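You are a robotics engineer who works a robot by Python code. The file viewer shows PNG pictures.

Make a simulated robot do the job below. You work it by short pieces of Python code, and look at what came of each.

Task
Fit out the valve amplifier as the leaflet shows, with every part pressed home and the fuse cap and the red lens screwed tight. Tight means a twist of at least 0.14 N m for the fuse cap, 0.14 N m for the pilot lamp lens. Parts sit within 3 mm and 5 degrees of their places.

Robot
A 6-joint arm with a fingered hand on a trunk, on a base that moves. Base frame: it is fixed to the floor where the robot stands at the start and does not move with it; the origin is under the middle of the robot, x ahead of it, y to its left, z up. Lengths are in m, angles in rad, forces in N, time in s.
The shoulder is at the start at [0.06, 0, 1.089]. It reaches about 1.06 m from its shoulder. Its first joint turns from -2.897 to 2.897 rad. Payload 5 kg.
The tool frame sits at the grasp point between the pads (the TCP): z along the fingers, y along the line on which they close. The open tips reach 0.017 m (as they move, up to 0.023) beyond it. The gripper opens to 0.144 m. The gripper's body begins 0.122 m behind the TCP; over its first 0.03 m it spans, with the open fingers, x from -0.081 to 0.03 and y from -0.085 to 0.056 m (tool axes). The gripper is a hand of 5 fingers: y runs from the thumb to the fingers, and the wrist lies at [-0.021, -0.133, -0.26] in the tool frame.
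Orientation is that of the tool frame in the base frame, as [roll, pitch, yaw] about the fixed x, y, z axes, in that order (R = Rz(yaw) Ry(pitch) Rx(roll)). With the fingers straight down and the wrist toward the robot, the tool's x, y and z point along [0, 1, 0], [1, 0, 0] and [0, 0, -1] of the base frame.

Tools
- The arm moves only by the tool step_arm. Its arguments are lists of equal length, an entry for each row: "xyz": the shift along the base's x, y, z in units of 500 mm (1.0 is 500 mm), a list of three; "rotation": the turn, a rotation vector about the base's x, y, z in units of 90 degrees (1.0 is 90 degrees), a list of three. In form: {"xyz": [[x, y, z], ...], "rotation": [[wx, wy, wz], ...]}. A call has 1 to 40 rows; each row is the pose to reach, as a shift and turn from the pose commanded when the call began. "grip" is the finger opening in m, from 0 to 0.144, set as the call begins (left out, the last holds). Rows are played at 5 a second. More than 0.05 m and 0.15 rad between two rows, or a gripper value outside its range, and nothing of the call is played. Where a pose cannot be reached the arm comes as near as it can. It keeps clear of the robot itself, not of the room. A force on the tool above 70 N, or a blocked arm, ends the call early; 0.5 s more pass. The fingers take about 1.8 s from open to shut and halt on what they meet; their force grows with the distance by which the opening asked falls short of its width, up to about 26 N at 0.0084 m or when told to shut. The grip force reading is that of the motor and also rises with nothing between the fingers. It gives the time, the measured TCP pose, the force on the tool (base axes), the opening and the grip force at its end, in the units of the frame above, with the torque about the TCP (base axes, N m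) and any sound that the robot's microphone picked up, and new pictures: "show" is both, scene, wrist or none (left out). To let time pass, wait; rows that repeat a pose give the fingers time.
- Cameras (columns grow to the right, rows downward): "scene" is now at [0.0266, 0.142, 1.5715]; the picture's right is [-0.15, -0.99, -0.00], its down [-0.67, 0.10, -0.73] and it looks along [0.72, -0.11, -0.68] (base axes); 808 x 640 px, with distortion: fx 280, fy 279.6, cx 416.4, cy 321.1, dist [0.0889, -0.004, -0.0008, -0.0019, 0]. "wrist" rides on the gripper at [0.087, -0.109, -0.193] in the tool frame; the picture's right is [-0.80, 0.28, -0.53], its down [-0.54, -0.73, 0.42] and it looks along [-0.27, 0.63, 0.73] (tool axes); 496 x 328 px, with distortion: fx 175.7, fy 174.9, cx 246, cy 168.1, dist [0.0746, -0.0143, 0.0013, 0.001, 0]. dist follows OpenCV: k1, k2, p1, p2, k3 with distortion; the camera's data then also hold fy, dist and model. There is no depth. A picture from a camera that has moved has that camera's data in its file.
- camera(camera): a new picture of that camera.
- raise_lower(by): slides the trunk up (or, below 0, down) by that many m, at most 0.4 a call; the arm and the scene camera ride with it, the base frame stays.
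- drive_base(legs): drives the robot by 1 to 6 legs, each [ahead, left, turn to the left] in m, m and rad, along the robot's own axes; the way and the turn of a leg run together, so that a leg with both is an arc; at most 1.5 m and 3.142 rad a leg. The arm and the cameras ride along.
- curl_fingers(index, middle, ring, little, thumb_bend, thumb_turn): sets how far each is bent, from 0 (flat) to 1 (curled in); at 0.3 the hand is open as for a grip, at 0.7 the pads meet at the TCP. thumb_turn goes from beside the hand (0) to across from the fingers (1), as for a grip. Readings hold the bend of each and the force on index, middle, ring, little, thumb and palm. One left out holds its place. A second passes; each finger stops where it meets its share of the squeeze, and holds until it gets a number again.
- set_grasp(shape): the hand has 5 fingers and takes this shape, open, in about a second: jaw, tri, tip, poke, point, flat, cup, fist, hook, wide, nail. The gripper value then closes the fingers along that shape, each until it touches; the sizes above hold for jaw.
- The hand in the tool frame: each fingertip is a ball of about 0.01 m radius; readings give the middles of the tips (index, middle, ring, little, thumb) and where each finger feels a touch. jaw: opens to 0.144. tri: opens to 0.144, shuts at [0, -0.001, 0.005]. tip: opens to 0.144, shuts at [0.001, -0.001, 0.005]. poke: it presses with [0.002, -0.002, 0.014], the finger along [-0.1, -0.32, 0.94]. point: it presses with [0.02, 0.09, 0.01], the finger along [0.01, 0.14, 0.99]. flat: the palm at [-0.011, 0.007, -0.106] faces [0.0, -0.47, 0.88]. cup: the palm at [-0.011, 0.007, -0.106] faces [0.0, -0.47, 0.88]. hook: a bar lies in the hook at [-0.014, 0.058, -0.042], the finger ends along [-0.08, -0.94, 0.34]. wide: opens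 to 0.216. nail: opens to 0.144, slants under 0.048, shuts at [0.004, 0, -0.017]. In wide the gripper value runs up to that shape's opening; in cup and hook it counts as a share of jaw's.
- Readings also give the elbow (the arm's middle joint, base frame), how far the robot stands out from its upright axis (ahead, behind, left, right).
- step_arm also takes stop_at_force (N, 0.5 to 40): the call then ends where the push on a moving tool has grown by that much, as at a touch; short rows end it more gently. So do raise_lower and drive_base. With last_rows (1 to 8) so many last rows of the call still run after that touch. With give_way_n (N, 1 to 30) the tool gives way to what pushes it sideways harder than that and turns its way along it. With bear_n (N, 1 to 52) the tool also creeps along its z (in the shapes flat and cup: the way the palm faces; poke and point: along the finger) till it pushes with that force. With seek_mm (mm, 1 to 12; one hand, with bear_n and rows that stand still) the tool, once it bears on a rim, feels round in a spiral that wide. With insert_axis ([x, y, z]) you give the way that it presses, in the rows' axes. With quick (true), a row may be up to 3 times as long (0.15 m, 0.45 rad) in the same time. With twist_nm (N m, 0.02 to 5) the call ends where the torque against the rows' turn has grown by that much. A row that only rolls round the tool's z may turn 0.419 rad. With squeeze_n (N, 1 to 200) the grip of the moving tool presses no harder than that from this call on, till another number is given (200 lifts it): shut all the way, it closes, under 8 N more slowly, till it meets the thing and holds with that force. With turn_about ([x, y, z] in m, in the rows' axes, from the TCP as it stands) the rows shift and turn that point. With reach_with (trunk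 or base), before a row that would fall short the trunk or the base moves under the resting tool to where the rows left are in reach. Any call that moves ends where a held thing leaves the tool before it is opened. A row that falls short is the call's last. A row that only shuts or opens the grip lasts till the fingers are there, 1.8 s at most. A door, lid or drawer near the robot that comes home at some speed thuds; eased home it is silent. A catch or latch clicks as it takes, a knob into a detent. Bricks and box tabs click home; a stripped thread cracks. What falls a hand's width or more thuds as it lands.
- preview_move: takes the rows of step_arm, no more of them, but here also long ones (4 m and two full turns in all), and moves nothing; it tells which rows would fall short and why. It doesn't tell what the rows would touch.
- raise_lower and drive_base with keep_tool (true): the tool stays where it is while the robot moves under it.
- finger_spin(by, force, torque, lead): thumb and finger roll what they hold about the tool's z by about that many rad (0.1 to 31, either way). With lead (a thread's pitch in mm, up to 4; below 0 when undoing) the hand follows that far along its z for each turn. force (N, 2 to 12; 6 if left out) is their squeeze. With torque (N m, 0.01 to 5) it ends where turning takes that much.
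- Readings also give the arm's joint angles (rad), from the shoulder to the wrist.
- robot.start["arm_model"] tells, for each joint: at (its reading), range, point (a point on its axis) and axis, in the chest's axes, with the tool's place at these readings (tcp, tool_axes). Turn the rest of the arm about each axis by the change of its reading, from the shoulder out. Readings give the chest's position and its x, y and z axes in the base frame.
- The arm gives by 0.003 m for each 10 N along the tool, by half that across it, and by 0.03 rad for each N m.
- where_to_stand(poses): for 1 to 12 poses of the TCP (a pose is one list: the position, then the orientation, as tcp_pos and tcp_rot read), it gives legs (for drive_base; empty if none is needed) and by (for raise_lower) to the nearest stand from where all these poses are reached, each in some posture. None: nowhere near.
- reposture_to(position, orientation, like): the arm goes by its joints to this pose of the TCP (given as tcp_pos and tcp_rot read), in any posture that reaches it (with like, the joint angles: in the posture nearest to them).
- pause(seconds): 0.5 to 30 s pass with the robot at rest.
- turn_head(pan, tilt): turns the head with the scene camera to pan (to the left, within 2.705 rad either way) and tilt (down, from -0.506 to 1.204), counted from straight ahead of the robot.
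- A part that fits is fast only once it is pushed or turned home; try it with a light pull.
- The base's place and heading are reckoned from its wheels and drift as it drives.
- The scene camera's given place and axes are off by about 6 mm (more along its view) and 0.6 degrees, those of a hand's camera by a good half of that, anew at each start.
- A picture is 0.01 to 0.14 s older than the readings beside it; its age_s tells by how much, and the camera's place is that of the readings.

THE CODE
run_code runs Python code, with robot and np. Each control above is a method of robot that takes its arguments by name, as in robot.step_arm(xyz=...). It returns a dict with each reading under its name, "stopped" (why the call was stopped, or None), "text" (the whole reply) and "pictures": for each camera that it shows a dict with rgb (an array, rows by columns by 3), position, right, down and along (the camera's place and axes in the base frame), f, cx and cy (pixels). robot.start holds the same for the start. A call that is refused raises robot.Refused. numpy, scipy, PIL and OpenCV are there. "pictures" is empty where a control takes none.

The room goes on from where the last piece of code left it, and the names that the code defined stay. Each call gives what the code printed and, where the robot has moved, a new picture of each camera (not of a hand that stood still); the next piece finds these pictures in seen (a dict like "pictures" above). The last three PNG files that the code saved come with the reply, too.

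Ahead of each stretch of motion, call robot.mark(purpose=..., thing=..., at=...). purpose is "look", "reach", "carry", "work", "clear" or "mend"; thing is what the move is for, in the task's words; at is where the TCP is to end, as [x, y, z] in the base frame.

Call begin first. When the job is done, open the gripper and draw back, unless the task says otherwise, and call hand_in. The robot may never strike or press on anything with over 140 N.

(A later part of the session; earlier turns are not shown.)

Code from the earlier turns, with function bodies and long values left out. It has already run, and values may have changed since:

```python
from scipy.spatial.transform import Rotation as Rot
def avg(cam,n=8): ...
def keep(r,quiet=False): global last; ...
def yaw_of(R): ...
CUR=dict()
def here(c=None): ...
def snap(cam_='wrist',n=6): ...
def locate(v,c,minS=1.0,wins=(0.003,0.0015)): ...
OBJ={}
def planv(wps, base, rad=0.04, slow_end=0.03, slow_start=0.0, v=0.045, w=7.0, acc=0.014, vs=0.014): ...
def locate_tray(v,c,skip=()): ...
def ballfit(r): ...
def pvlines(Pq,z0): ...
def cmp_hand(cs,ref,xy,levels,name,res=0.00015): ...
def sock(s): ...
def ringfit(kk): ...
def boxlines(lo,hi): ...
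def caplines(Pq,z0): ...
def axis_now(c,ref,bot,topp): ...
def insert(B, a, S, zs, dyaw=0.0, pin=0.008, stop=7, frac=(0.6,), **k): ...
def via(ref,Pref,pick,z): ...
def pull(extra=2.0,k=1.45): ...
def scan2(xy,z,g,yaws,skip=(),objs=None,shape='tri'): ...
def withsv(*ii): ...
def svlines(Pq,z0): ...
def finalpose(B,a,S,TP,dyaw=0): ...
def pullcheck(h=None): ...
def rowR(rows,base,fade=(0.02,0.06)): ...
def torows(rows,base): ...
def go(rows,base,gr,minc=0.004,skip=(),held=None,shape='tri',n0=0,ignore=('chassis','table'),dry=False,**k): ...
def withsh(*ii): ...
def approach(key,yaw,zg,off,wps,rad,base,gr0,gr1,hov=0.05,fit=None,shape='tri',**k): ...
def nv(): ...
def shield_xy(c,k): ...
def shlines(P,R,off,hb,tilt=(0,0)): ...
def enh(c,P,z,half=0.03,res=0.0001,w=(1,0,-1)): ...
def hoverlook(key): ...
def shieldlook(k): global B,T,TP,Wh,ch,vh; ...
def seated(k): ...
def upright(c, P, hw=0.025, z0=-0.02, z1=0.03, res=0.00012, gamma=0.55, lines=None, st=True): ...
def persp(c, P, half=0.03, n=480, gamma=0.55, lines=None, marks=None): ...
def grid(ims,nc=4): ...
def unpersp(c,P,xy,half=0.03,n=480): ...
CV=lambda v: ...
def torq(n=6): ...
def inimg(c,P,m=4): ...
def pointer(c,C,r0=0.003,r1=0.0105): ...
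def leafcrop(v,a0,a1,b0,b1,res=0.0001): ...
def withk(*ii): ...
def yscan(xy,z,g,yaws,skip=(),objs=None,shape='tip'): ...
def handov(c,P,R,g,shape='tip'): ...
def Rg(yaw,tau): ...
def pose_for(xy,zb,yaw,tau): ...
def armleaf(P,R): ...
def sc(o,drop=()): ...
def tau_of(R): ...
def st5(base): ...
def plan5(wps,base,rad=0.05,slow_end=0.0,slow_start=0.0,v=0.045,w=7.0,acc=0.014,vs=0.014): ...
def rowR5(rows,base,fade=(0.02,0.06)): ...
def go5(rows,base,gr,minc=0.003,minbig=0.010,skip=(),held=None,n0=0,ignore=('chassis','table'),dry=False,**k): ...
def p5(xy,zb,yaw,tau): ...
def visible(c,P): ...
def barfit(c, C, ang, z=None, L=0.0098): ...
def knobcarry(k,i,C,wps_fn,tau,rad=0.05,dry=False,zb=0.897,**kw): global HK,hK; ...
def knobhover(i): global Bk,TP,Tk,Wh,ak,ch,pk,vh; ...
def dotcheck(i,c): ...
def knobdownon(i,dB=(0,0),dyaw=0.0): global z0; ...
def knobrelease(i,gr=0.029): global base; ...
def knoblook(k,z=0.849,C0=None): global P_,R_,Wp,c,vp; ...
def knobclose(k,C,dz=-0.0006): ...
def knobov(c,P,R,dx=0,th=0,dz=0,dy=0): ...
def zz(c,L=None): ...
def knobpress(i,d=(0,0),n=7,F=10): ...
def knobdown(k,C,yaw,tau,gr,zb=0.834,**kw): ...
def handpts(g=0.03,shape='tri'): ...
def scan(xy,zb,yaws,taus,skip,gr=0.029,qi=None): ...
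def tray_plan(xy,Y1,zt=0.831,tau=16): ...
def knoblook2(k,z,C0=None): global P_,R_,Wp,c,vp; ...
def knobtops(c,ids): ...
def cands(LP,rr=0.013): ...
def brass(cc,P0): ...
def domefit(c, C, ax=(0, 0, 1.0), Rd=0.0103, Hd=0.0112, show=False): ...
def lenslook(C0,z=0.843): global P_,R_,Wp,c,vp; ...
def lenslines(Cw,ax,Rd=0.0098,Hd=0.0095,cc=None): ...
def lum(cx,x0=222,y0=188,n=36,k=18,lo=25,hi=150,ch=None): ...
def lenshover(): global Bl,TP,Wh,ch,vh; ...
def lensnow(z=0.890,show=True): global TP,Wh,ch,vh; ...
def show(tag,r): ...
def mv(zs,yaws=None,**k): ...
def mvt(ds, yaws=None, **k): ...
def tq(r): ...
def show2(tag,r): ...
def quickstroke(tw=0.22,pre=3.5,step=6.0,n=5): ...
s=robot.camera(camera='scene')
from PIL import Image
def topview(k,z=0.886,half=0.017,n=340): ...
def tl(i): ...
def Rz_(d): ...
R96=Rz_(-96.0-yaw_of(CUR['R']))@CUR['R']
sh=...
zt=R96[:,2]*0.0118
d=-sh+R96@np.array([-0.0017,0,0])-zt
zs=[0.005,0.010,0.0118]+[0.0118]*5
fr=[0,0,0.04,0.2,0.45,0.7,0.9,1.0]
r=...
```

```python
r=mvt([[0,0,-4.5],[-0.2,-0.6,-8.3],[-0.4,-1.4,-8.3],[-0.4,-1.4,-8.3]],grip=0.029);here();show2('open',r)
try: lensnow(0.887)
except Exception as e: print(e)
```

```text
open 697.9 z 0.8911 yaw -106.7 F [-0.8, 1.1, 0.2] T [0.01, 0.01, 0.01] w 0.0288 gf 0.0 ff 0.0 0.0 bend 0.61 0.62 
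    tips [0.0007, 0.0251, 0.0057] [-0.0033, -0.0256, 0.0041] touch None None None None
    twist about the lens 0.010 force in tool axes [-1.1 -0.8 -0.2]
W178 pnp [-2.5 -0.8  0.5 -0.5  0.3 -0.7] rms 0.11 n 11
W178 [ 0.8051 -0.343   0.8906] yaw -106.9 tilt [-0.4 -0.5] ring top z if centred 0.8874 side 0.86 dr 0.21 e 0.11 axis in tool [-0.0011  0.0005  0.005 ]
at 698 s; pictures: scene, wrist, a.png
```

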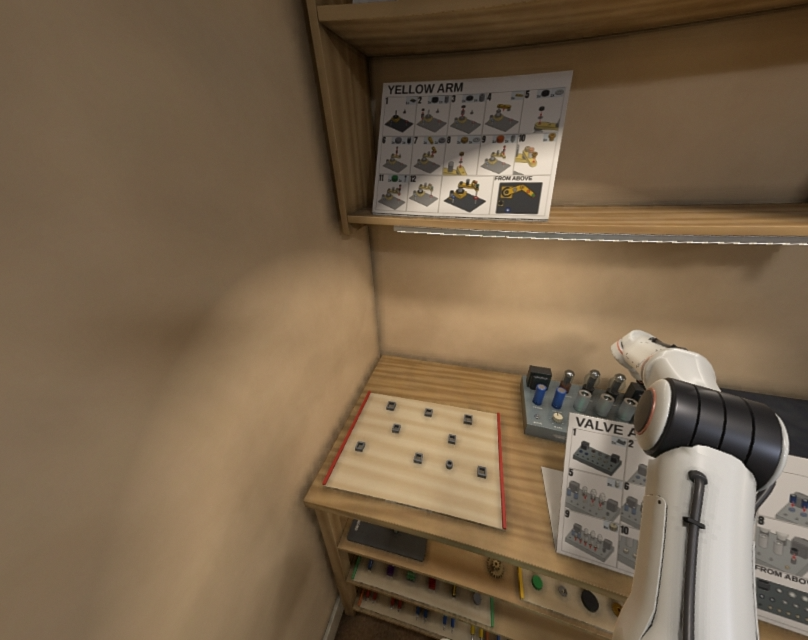

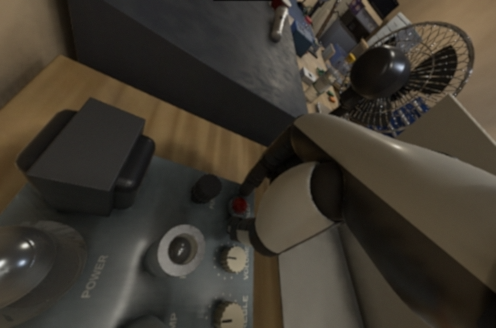

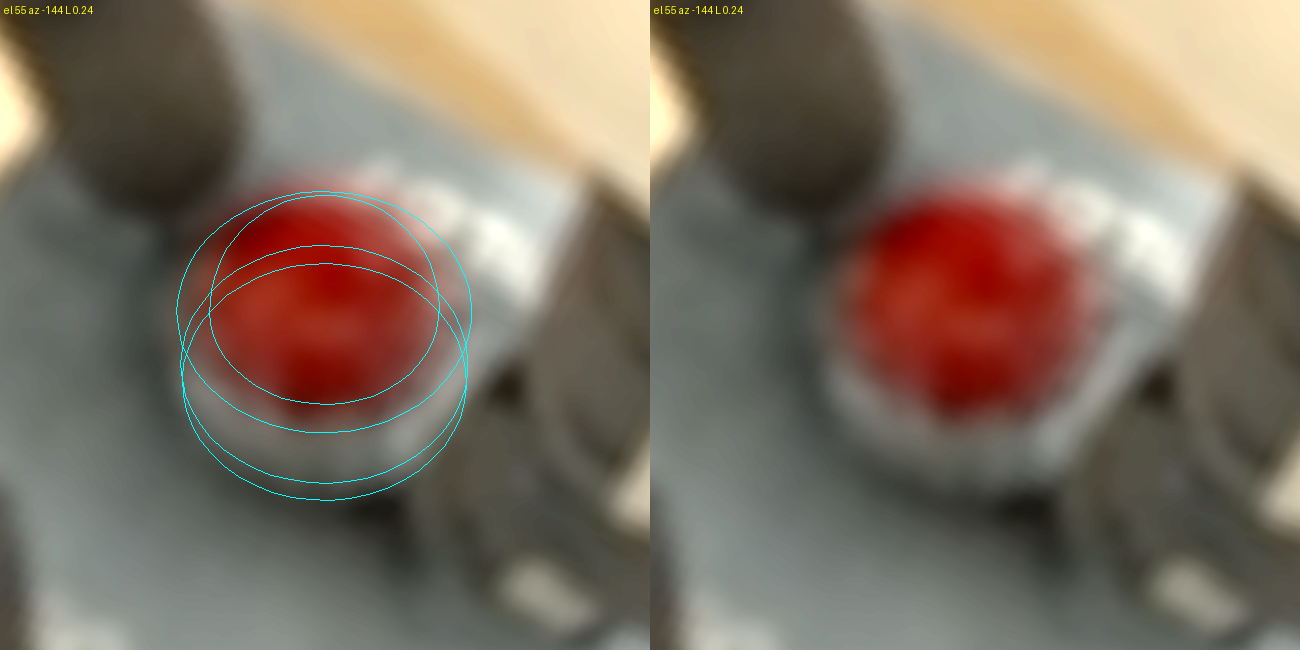

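```python
r=keep(robot.pause(seconds=0.7),True);show2('settle',r)
if r['fingertips'][4][0]>-0.0018:
    r=mvt([[0,0,0.7],[0,0,1.5],[0,0,2.3],[0,0,2.3]],grip=0.0,squeeze_n=7.5);show2('close',r)
here();print(CUR['P'])
```

```text
settle 698.6 z 0.8911 yaw -106.7 F [-0.3, -0.5, -0.4] T [-0.01, 0.05, -0.01] w 0.0295 gf 0.0 ff 0.0 0.0 bend 0.61 0.62 
    tips [0.0012, 0.0257, 0.0056] [-0.0009, -0.026, 0.0044] touch None None None None
    twist about the lens -0.009 force in tool axes [-0.1  0.6  0.4]
close 700.5 z 0.8909 yaw -107.0 F [-2.8, -1.7, 5.1] T [-0.01, 0.0, -0.01] w 0.0207 gf 7.4 ff 9.5 7.0 bend 0.64 0.64 
    tips [0.0002, 0.0199, 0.0059] [0.0001, -0.0205, 0.0046] touch [0.0016, 0.0142, 0.0101] [-0.0001, -0.0141, 0.0094] None None
    twist about the lens -0.007 force in tool axes [-2.2  2.5 -5.1]
[ 0.8067 -0.3423  0.8893]
at 700 s; pictures: scene, wrist
```

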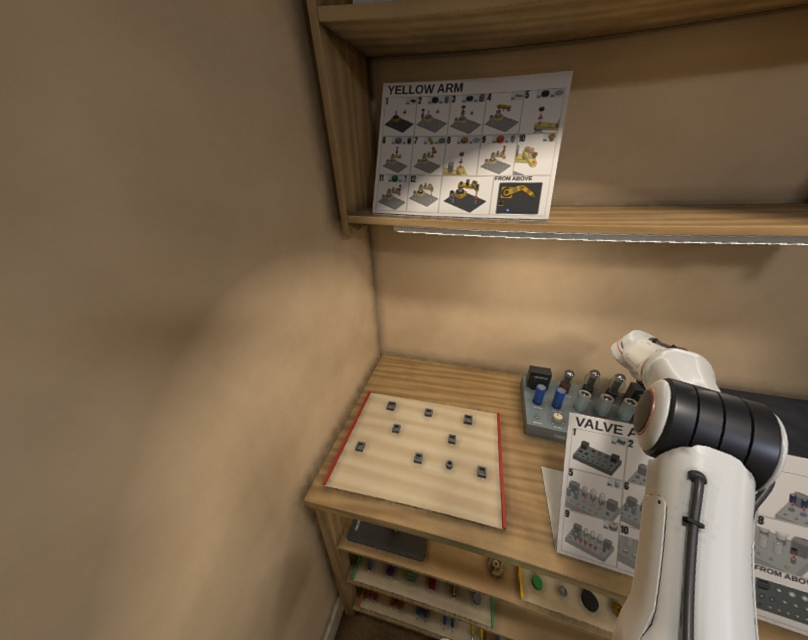

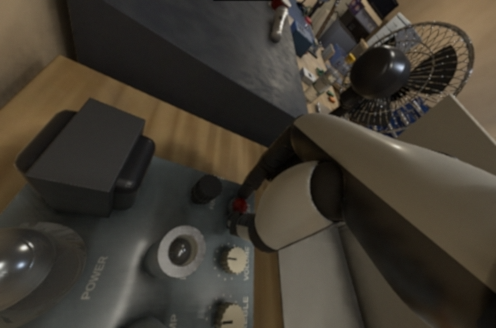

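```python
r=mvt([[0,0.2,1.3],[0,0.4,2.6]],grip=0.0,squeeze_n=15);show2('sq15',r)
if r['gripper_force']>13:
    here();ta=(CUR['R']@np.array([0.0005,0.002,0.007])).tolist()
    r=mvt([[0,0,1.5],[0,0,2.6],[0,0,3.2],[0,0,3.5],[0,0,3.5]],[-1,-4,-8,-11,-13],grip=0.0,squeeze_n=25,turn_about=ta,twist_nm=0.26)
    here();show2('stroke',r)
here();print(CUR['P'])
```

```text
sq15 701.1 z 0.8908 yaw -106.8 F [-1.9, -1.4, 8.3] T [-0.01, 0.01, -0.01] w 0.0204 gf 15.5 ff 16.5 13.4 bend 0.64 0.64 
    tips [0.0002, 0.0199, 0.0059] [0.0002, -0.0203, 0.0039] touch [0.0017, 0.0146, 0.0089] [-0.0004, -0.0127, 0.0075] None None
    twist about the lens -0.008 force in tool axes [-1.5  2.  -8.3]
stroke 702.6 z 0.8902 yaw -119.5 F [0.3, -2.1, 15.3] T [-0.14, 0.04, 0.17] w 0.0192 gf 8.3 ff 19.7 9.8 bend 0.64 0.64 
    tips [0.0011, 0.0187, 0.0065] [-0.0028, -0.0211, 0.0044] touch [0.0016, 0.0154, 0.0114] [-0.0032, -0.0147, 0.0081] None None
    twist about the lens 0.171 force in tool axes [  1.3   1.8 -15.3]
[ 0.8087 -0.3442  0.89  ]
at 703 s; pictures: scene, wrist
```

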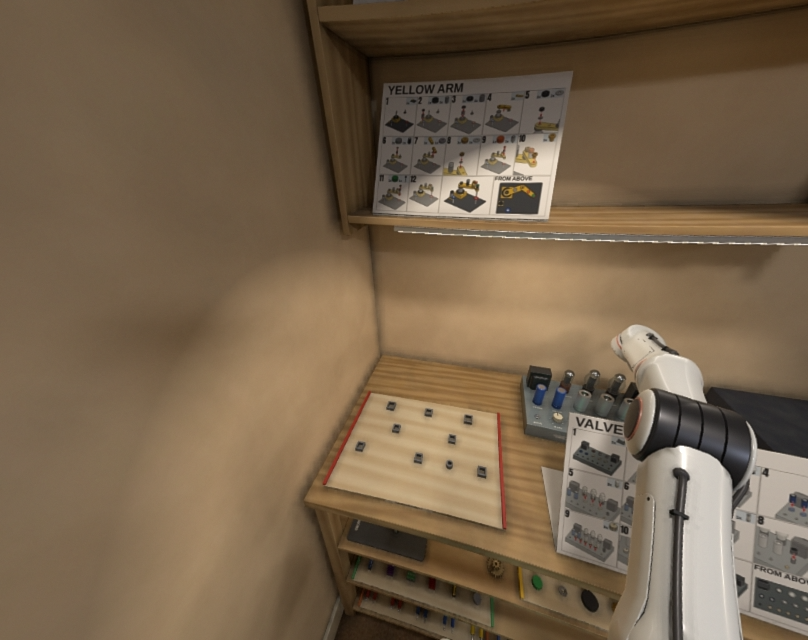

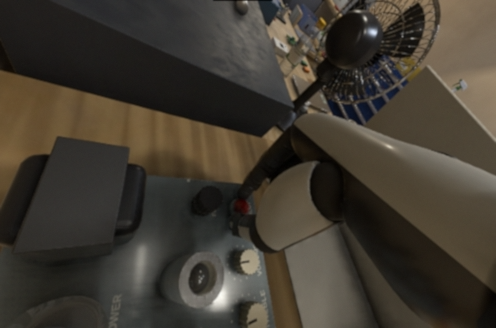

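```python
here();R0=CUR['R']
R1=Rz_(20)@R0;R1=Rot.from_rotvec(-np.radians(0.8)*R1[:,0]).as_matrix()@R1
rv=Rot.from_matrix(R1@R0.T).as_rotvec();print('index side up',np.degrees(R0[2,1]),np.degrees(R1[2,1]))
d=Rz_(13)@R0@np.array([-0.00045,0.0001,-0.0084]);d[2]=0
zs=[0.005,0.0095,0.010,0.010,0.010,0.0095,0.0088,0.0084];fr=[0,0,0.08,0.35,0.68,0.92,1.0,1.0]
robot.mark(purpose='work',thing='red pilot lamp lens',at=[0.8046,-0.3435,0.890])
r=keep(robot.step_arm(xyz=[((d*f+[0,0,z])/0.5).tolist() for z,f in zip(zs,fr)],rotation=[(rv*f/(np.pi/2)).tolist() for f in fr],grip=0.029),True)
here();show2('back',r);print(CUR['P'])
try: lensnow(0.887)
except Exception as e: print(e)
```

```text
index side up 0.5543748905284724 1.3542573028821774
back 704.7 z 0.8912 yaw -100.0 F [-0.2, 0.1, 0.7] T [-0.01, -0.01, 0.01] w 0.0283 gf 0.0 ff 0.0 0.0 bend 0.61 0.62 
    tips [0.0013, 0.0246, 0.0058] [0.0004, -0.0267, 0.004] touch None None None None
    twist about the lens 0.010 force in tool axes [-0.2 -0.1 -0.7]
[ 0.8064 -0.3427  0.8921]
W179 pnp [-1.  -0.7 -0.8 -0.3  0.1  0.8] rms 0.11 n 12
W179 [ 0.8054 -0.3434  0.8913] yaw -100.0 tilt [-0.3 -0.9] ring top z if centred 0.8877 side 1.08 dr 0.06 e 0.11 axis in tool [-0.0016  0.      0.005 ]
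at 705 s; pictures: scene, wrist, a.png
```

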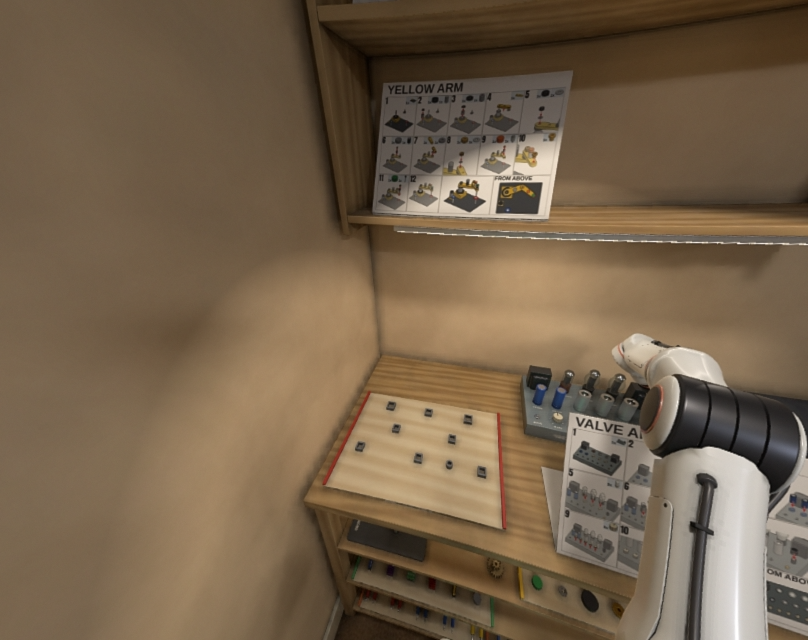

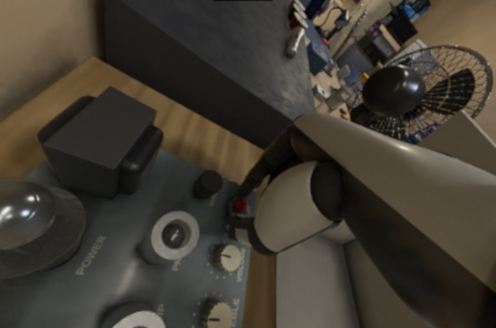

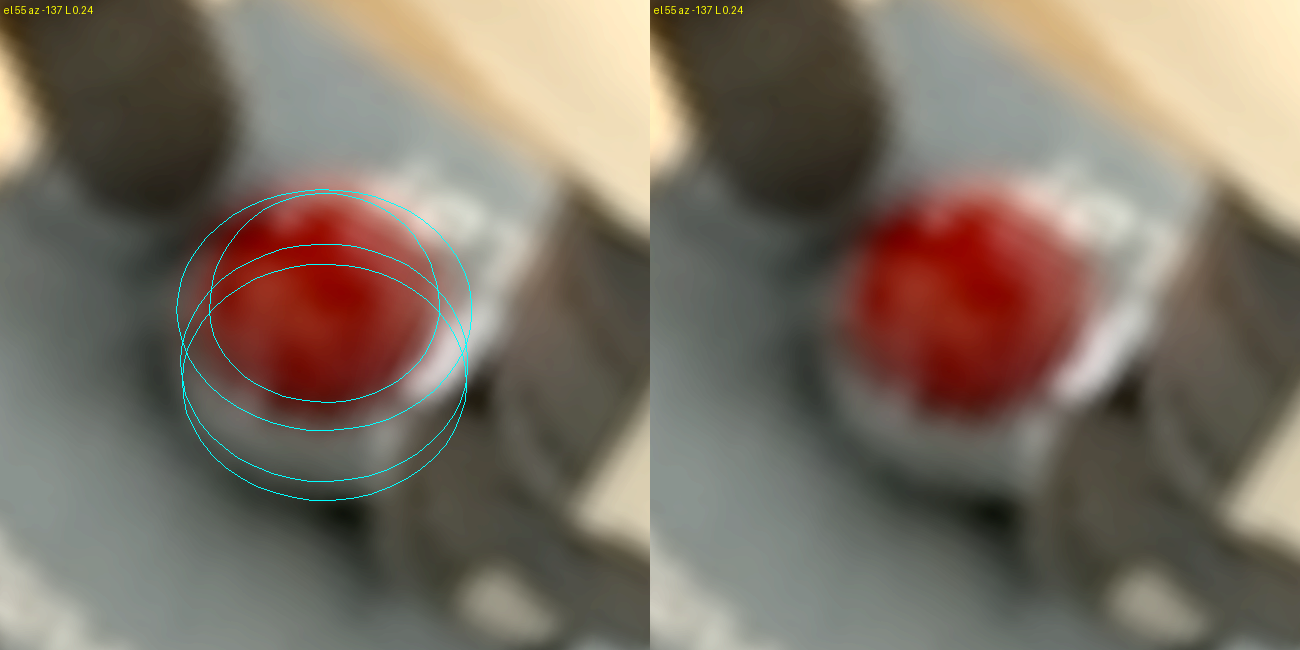

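```python
r=mvt([[-0.3,0,0.7],[-0.5,0,1.5],[-0.5,0,2.3],[-0.5,0,2.3]],grip=0.0,squeeze_n=7.5);show2('close',r)
Fy=(CUR['R'].T@np.array(r['force']))[1];dy=float(np.clip((Fy-0.7)*0.3,-0.8,0.8))
if r['gripper_force']>6.5:
    r=mvt([[0,dy/2,1.5],[0,dy,3.0]],grip=0.0,squeeze_n=16.5);show2('sq16',r)
here();print(CUR['P'],dy)
```

```text
close 706.6 z 0.8908 yaw -100.0 F [1.1, -2.0, 3.9] T [0.03, -0.03, 0.03] w 0.0189 gf 7.5 ff 8.4 8.7 bend 0.63 0.65 
    tips [0.0016, 0.0194, 0.0058] [-0.0005, -0.021, 0.0039] touch [0.0004, 0.0128, 0.0078] [-0.0002, -0.0141, 0.0088] None None
    twist about the lens 0.031 force in tool axes [ 1.4  1.8 -3.9]
sq16 707.3 z 0.8902 yaw -100.1 F [-0.9, 0.4, 9.7] T [0.07, 0.0, -0.05] w 0.0184 gf 16.7 ff 15.5 18.6 bend 0.64 0.65 
    tips [0.0017, 0.02, 0.0055] [-0.0001, -0.0196, 0.0044] touch [-0.0004, 0.0133, 0.0077] [-0.0004, -0.0128, 0.0078] None None
    twist about the lens -0.050 force in tool axes [-1.  -0.1 -9.7]
[ 0.8069 -0.3428  0.8898] 0.342152697681593
at 707 s; pictures: scene, wrist
```

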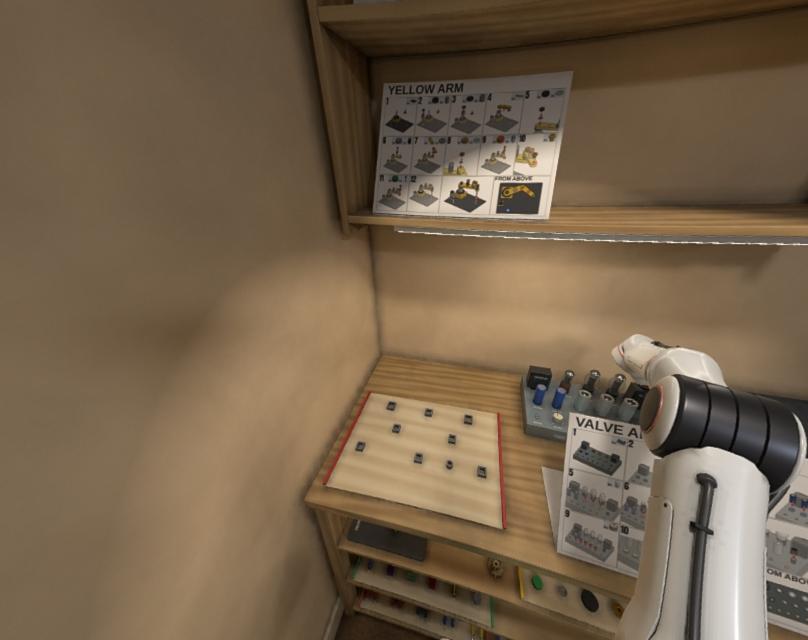

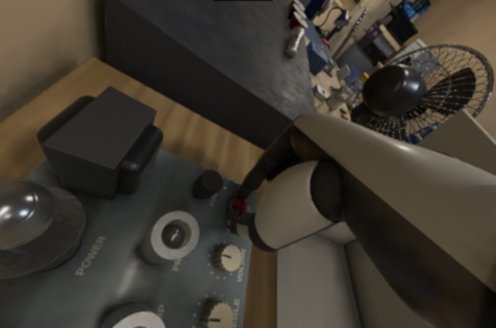

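```python
ta=(CUR['R']@np.array([-0.0005,0.0,0.007])).tolist()
r=mvt([[0,0,0.6],[0,0,1.2],[0,0,1.7],[0,0,2.0]],[-2,-6,-10,-12.5],turn_about=ta,twist_nm=0.30)
here();show2('stroke',r);print(CUR['P'])
```

```text
stroke 708.6 z 0.8918 yaw -112.5 F [-0.5, 0.2, 11.6] T [0.05, -0.03, 0.09] w 0.018 gf 16.9 ff 18.4 20.0 bend 0.64 0.65 
    tips [0.0022, 0.0189, 0.0062] [-0.0031, -0.0198, 0.0044] touch [0.001, 0.0129, 0.0081] [-0.0021, -0.0138, 0.0089] None None
    twist about the lens 0.090 force in tool axes [ -0.6   0.2 -11.6]
[ 0.8082 -0.3436  0.8895]
at 709 s; pictures: scene, wrist
```

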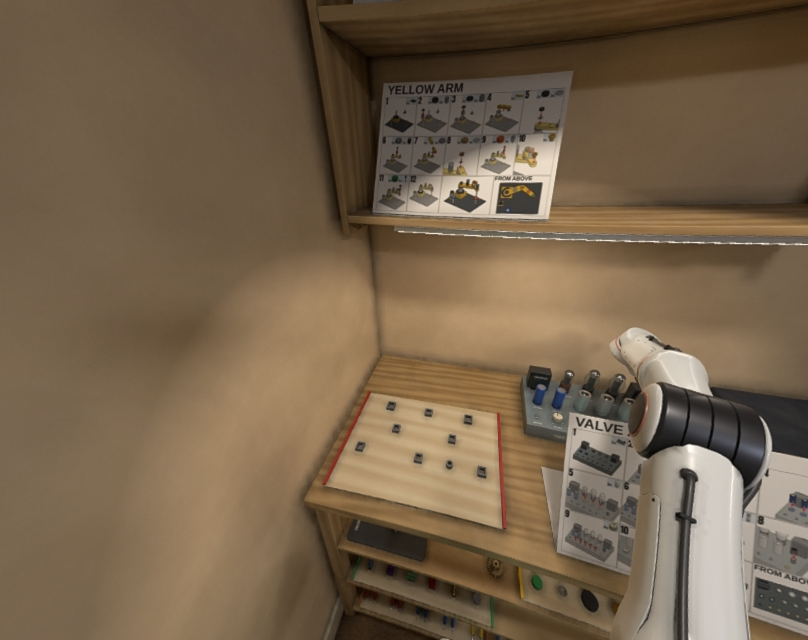

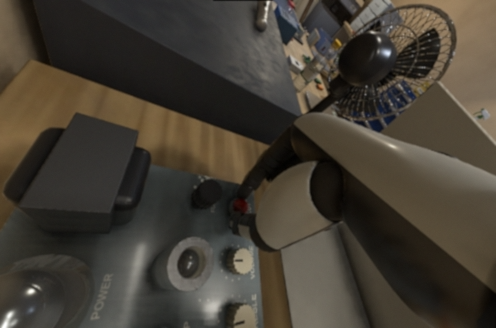

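```python
for k in range(2):
    ta=(CUR['R']@np.array([-0.0007,0.0,0.007])).tolist()
    r=mvt([[0,0,0.25],[0,0,0.5]],[-2,-4],turn_about=ta)
    here();show2('on',r);print(CUR['P'])
    if tq(r)>0.22 or r['gripper_force']<13 or abs((CUR['R'].T@np.array(r['force']))[0])>3.5: break
```

```text
on 709.3 z 0.8916 yaw -115.8 F [0.2, -0.5, 14.1] T [0.12, 0.01, 0.23] w 0.0189 gf 16.6 ff 19.6 21.7 bend 0.64 0.64 
    tips [0.0008, 0.0189, 0.006] [-0.0047, -0.0198, 0.0041] touch [0.0002, 0.0128, 0.0084] [-0.0019, -0.0153, 0.0088] None None
    twist about the lens 0.230 force in tool axes [  0.4   0.6 -14.1]
[ 0.8089 -0.3429  0.8905]
at 709 s; pictures: scene, wrist
```

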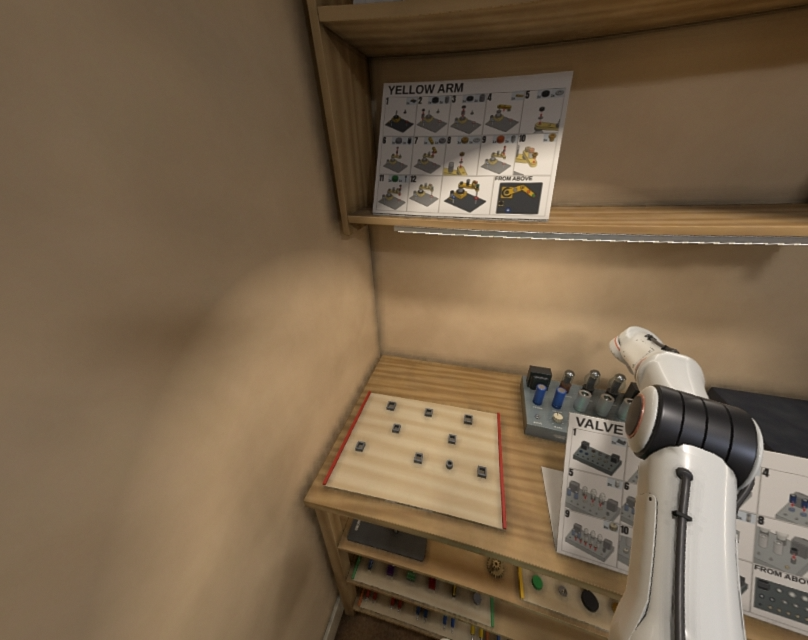

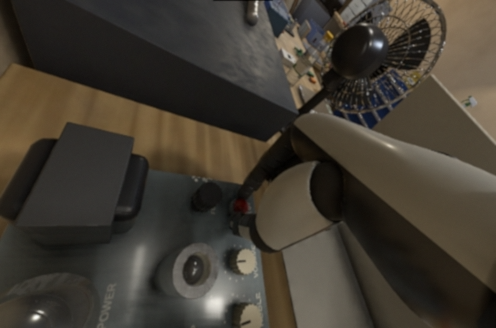

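```python
ta=(CUR['R']@np.array([-0.0007,0.0,0.007])).tolist()
r=mvt([[0,0,0],[0,0,0]],[-1.3,-2.5],turn_about=ta)
here();show2('on',r);print(CUR['P'])
```

```text
on 710.1 z 0.892 yaw -118.8 F [-0.2, -0.3, 12.8] T [0.02, -0.01, 0.13] w 0.0175 gf 5.5 ff 11.0 12.9 bend 0.63 0.65 
    tips [0.0009, 0.02, 0.0063] [-0.0027, -0.0214, 0.0044] touch [0.0009, 0.0141, 0.0085] [-0.0019, -0.0155, 0.0101] None None
    twist about the lens 0.130 force in tool axes [  0.    0.6 -12.8]
[ 0.8076 -0.3435  0.8899]
at 710 s; pictures: scene, wrist
```

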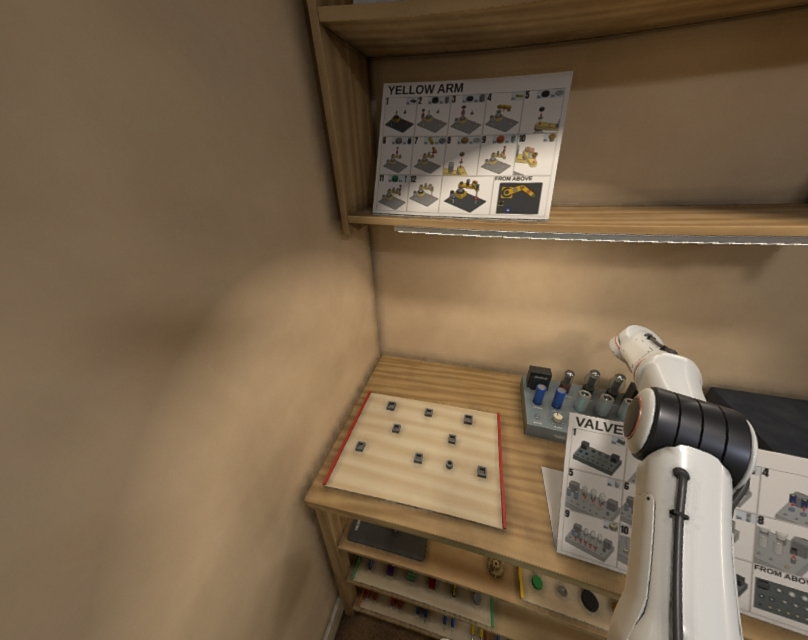

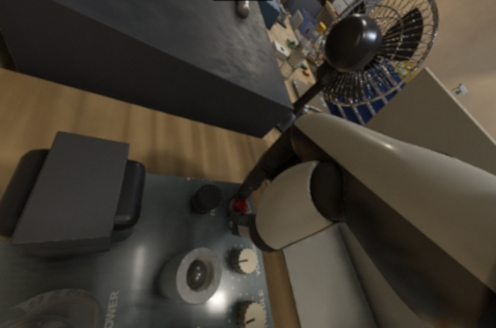

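```python
here();base=(CUR['P']-np.array([0.0015,0,0.0065]),CUR['R']);s0=st5(base);print(s0)
wps=[[s0[0],s0[1],0.99,s0[3],s0[4]],[0.80,-0.27,1.04,-105,0],[0.77,0.10,1.04,-70,0]]
rows=plan5(wps,base,rad=0.05,slow_start=0.022,vs=0.007)
print(np.round(rows,3))
Q=go5(rows,base,0.029,skip=('lh',),dry=True)
```

```text
[   0.8061   -0.3435    0.8834 -118.72      0.1534]
[[   0.806   -0.343    0.889 -118.72     0.153]
 [   0.806   -0.343    0.896 -118.72     0.153]
 [   0.806   -0.343    0.903 -118.72     0.153]
 [   0.806   -0.343    0.914 -118.72     0.153]
 [   0.806   -0.343    0.937 -118.72     0.153]
 [   0.806   -0.338    0.974 -117.743    0.142]
 [   0.804   -0.313    1.01  -113.104    0.091]
 [   0.8     -0.275    1.031 -106.661    0.027]
 [   0.797   -0.232    1.04  -101.423    0.001]
 [   0.793   -0.187    1.04   -97.196    0.   ]
 [   0.79    -0.143    1.04   -93.018    0.   ]
 [   0.786   -0.099    1.04   -88.84     0.   ]
 [   0.783   -0.055    1.04   -84.663    0.   ]
 [   0.779   -0.011    1.04   -80.485    0.   ]
 [   0.775    0.033    1.04   -76.316    0.   ]
 [   0.773    0.069    1.04   -72.931    0.   ]
 [   0.771    0.091    1.04   -70.826    0.   ]
 [   0.77     0.1      1.04   -70.       0.   ]]
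rows 18 ikerr 0.0000 [('K5', 10, 0), ('S3', 20, 0), ('fh', 23, 3), ('shelf', 45, 9), ('leaf_arm', 51, 0)] big [('shelf', 45), ('leaf_arm', 51)] min|q6| 1.58 dq [0.07 0.11 0.   0.13 0.02 0.07 0.07] qend [-0.39  0.41  0.    1.5  -1.14  1.58  1.34]
at 710 s; pictures: none, as the robot has not moved
```

```python
wps=[[s0[0],s0[1],0.985,s0[3],s0[4]],[0.80,-0.27,1.025,-105,0],[0.77,0.10,1.025,-70,0]]
rows=plan5(wps,base,rad=0.05,slow_start=0.022,vs=0.007)
robot.mark(purpose='clear',thing='red pilot lamp lens',at=[0.77,0.10,1.025])
r=go5(rows,base,0.029,skip=('lh',),grip=0.029)
print(r.get('heard'))
Wf=snap(n=16);Sf=avg('scene',16)
Image.fromarray(persp(Wf,np.array([0.88,-0.20,0.91]),half=0.24,n=1000,gamma=0.7)).save('a.png')
Image.fromarray(persp(Sf,np.array([0.88,-0.20,0.91]),half=0.24,n=1000,gamma=0.7)).save('b.png')
```

```text
rows 18 ikerr 0.0000 [('K5', 10, 0), ('S3', 20, 0), ('fh', 23, 3), ('leaf_arm', 51, 0), ('K4', 52, 0)] big [('leaf_arm', 51)] min|q6| 1.55 dq [0.07 0.11 0.   0.14 0.03 0.08 0.06] qend [-0.39  0.42  0.    1.52 -1.13  1.55  1.37]
t 714.9 P [0.7694 0.1001 1.0246] yaw -70.5 tilt [-0.62 -0.13] F [0.0, 0.1, -0.6] T [-0.01, -0.01, 0.03] w 0.0293 gf 0.1 ff [0.0, 0.0, 0.0, 0.0, 0.0, 0.1] stop None
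   aim [  0.77    0.1     1.025 -70.      0.   ] err [-0.6  0.1 -0.4]
None
at 715 s; pictures: scene, wrist, a.png, b.png
```

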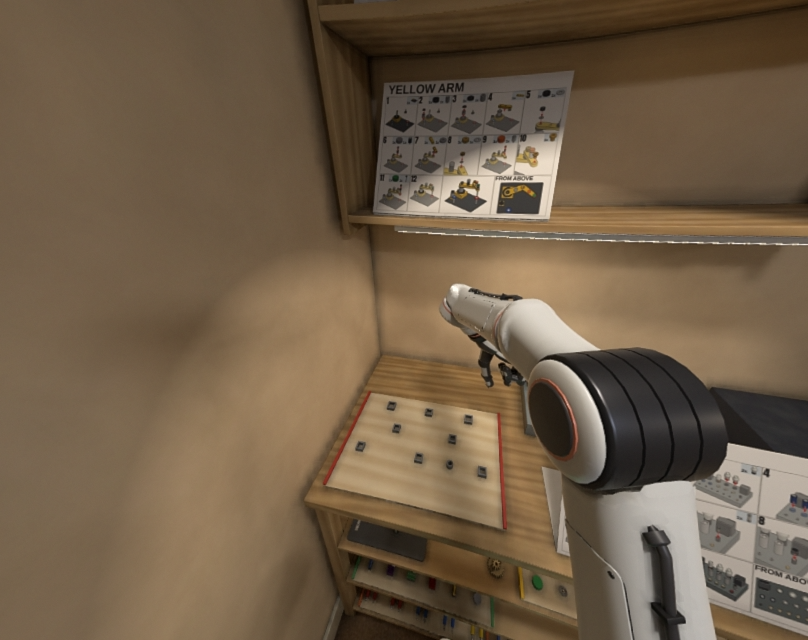

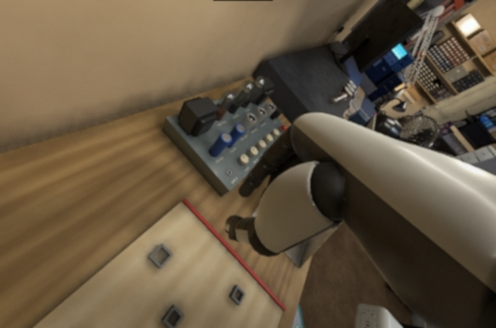

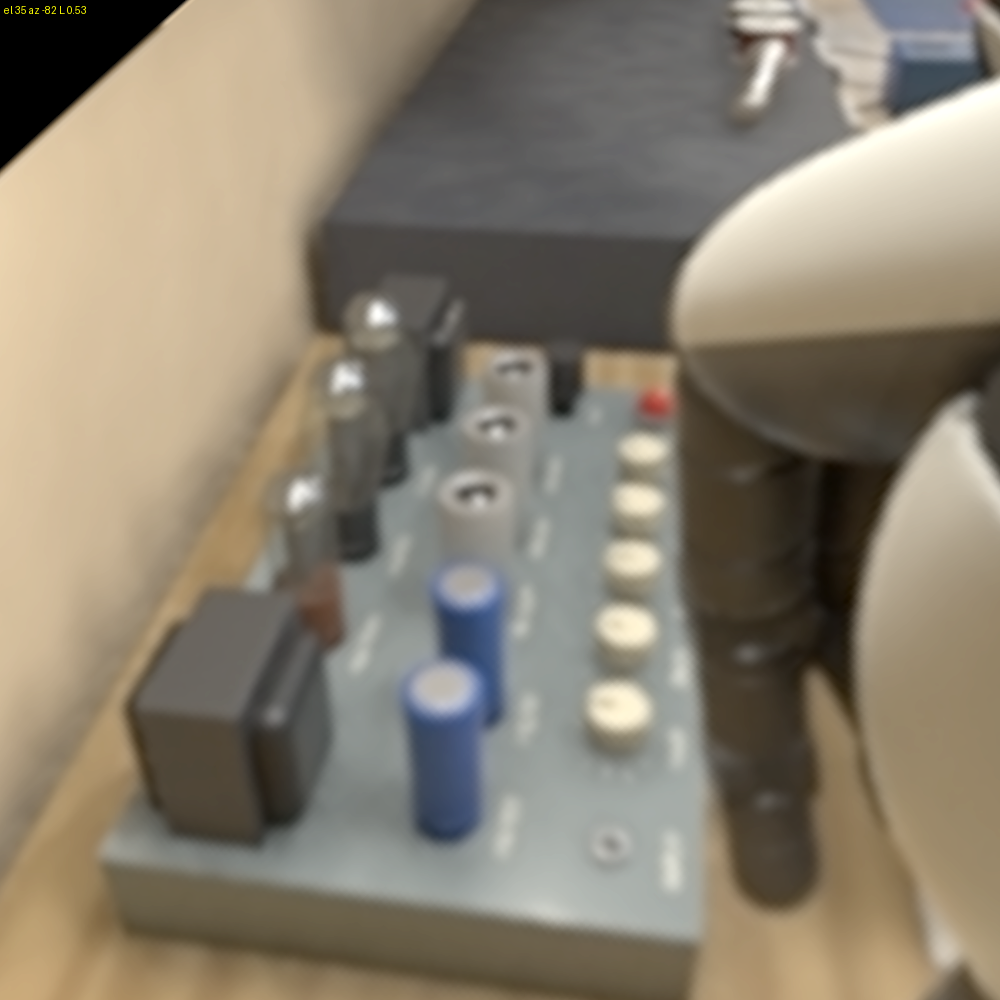

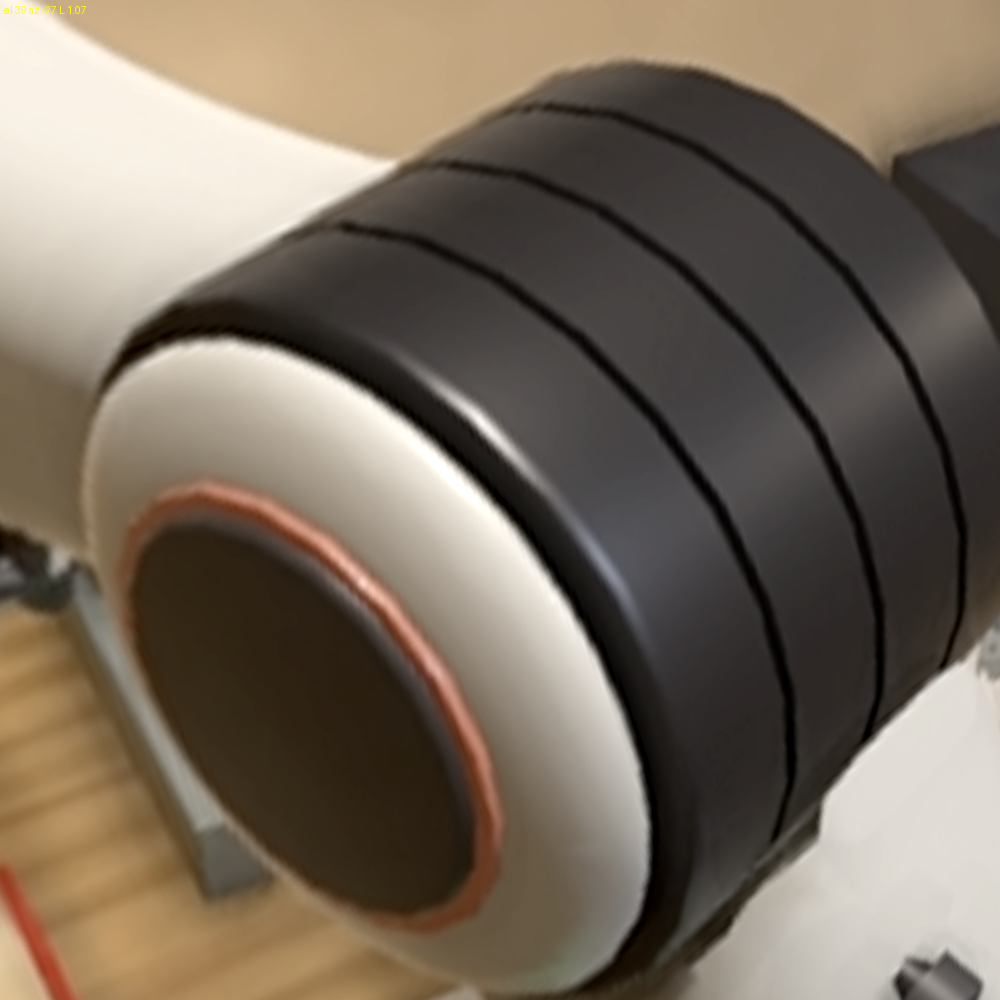

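```python
print({k:(np.round(v[1],4) if len(v)>1 else v) for k,v in OBJ.items()})
try:
    vf=nv();cf=locate(vf,Wf)
except Exception as e:
    print('pnp',e);cf=Wf
Ls=[]
for k,v in OBJ.items():
    if v[1][1]<0.02 and v[1][0]>0.78:
        print(k,v)
a=persp(Sf,np.array([0.76,0.32,0.834]),half=0.26,n=700,gamma=0.8)
b=persp(cf,np.array([0.84,-0.27,0.90]),half=0.10,n=700,gamma=0.7)
Image.fromarray(np.hstack([a,b])).save('a.png')
old=s['pictures']['scene']['rgb'];new=Sf['rgb']
Image.fromarray(np.hstack([old[400:640,520:808],new[400:640,520:808]])).resize((1440,600),Image.LANCZOS).save('b.png')
```

```text
{'rect': array([ 0.95  , -0.1318]), 'pv2': array([ 0.9493, -0.1982]), 'pv1': array([ 0.9487, -0.2645]), 'cap1': array([ 0.8708, -0.0417]), 'cap2': array([ 0.8702, -0.0974]), 'S3': array([ 0.8784, -0.2797]), 'S2': array([ 0.879 , -0.2216]), 'S1': array([ 0.8797, -0.1636]), 'fh': array([ 0.858 , -0.3462]), 'stand': array([0.612 , 0.2058]), 'K1': array([ 0.8106, -0.0888]), 'K2': array([ 0.81  , -0.1369]), 'K3': array([ 0.8095, -0.1849]), 'K4': array([ 0.8089, -0.233 ]), 'K5': array([ 0.8083, -0.2811]), 'lh': array([ 0.8038, -0.3432]), 'st_pv1': array([0.767 , 0.4274]), 'st_cap1': array([0.6868, 0.3832]), 'st_sv1': array([0.6039, 0.4676]), 'st_rect': array([0.7706, 0.2987]), 'st_cap2': array([0.6921, 0.208 ]), 'st_sv2': array([0.6092, 0.2928]), 'st_pv2': array([0.773, 0.17 ]), 'st_sv3': array([0.614, 0.118])}
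W180 pnp [-0.7  0.9  0.  -0.3  0.1  0.1] rms 0.17 n 4
rect ('rect', array([ 0.95  , -0.1318]), 0.8875)
pv2 ('pv', array([ 0.9493, -0.1982]), 0.8875)
pv1 ('pv', array([ 0.9487, -0.2645]), 0.8875)
cap1 ('cap', array([ 0.8708, -0.0417]), 0.8878)
cap2 ('cap', array([ 0.8702, -0.0974]), 0.8878)
S3 ('sh', array([ 0.8784, -0.2797]), 0.8766)
S2 ('sh', array([ 0.879 , -0.2216]), 0.8766)
S1 ('sh', array([ 0.8797, -0.1636]), 0.8766)
fh ('fh', array([ 0.858 , -0.3462]), 0.8766)
K1 ('k', array([ 0.8106, -0.0888]), 0.88)
K2 ('k', array([ 0.81  , -0.1369]), 0.88)
K3 ('k', array([ 0.8095, -0.1849]), 0.88)
K4 ('k', array([ 0.8089, -0.233 ]), 0.88)
K5 ('k', array([ 0.8083, -0.2811]), 0.88)
lh ('lh', array([ 0.8038, -0.3432]), 0.8766)
at 715 s; pictures: a.png, b.png
```

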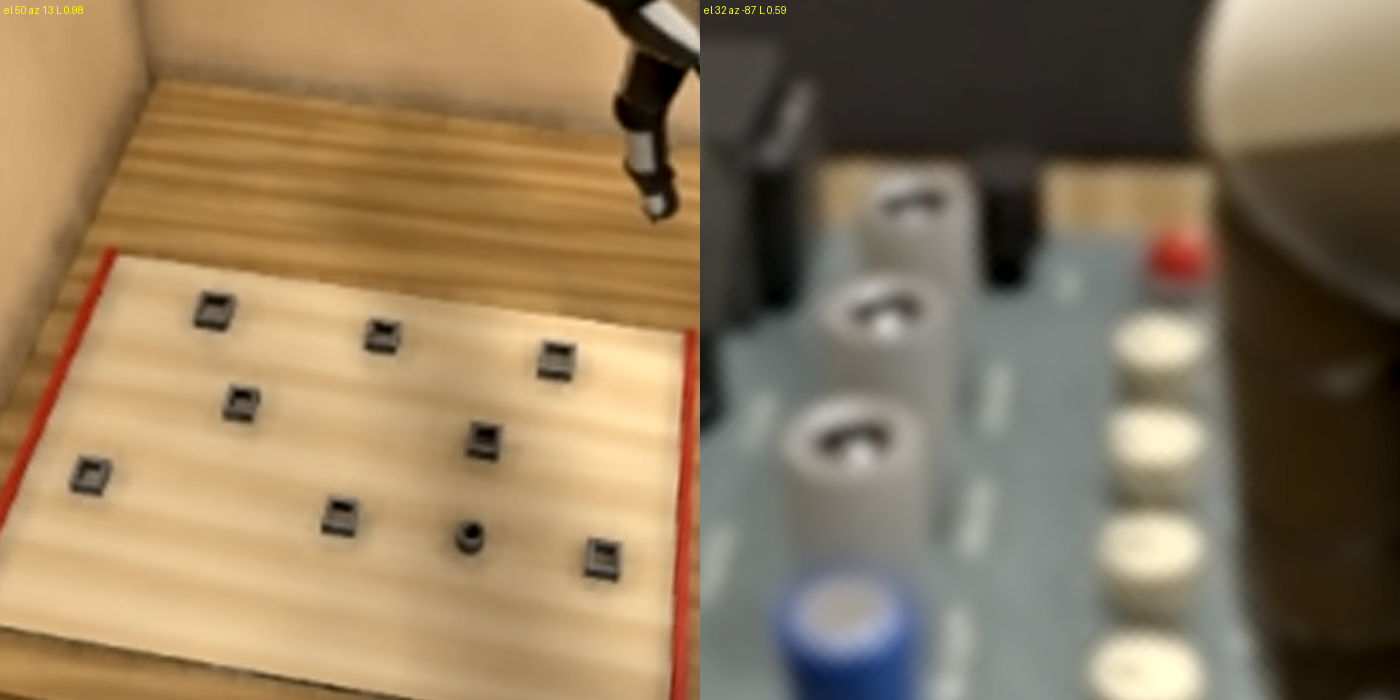

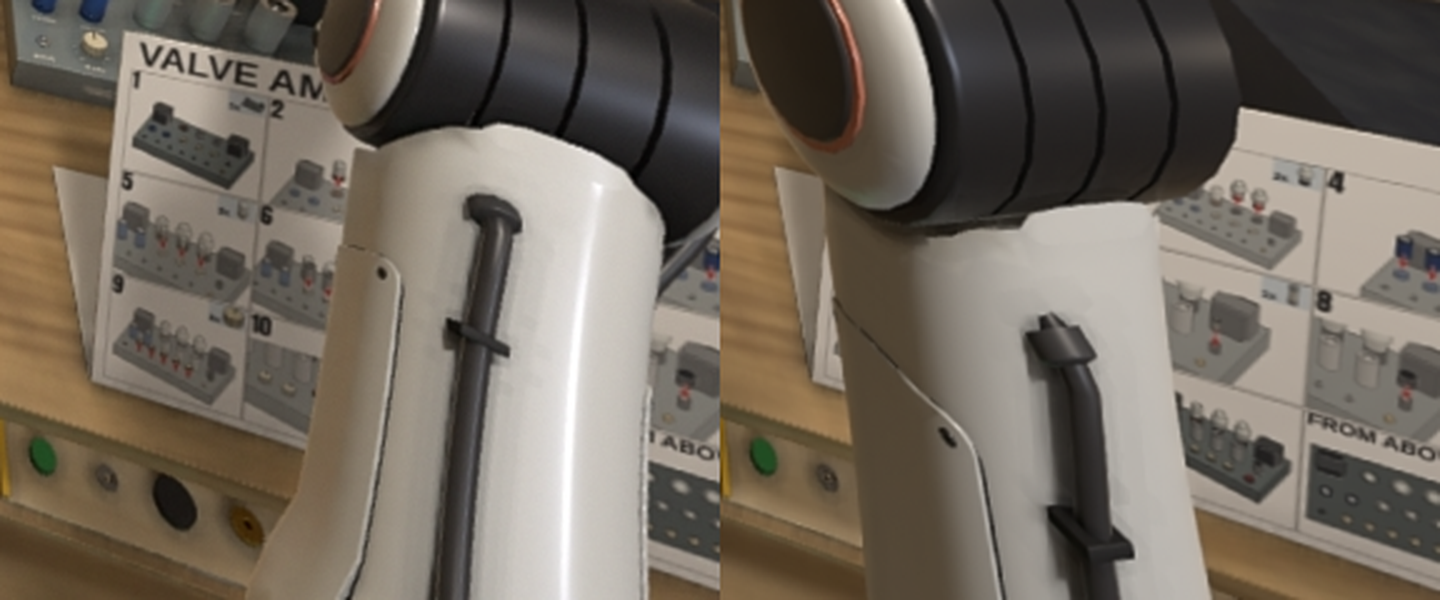

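Request:
hand_in()

```text
Handed in.
```

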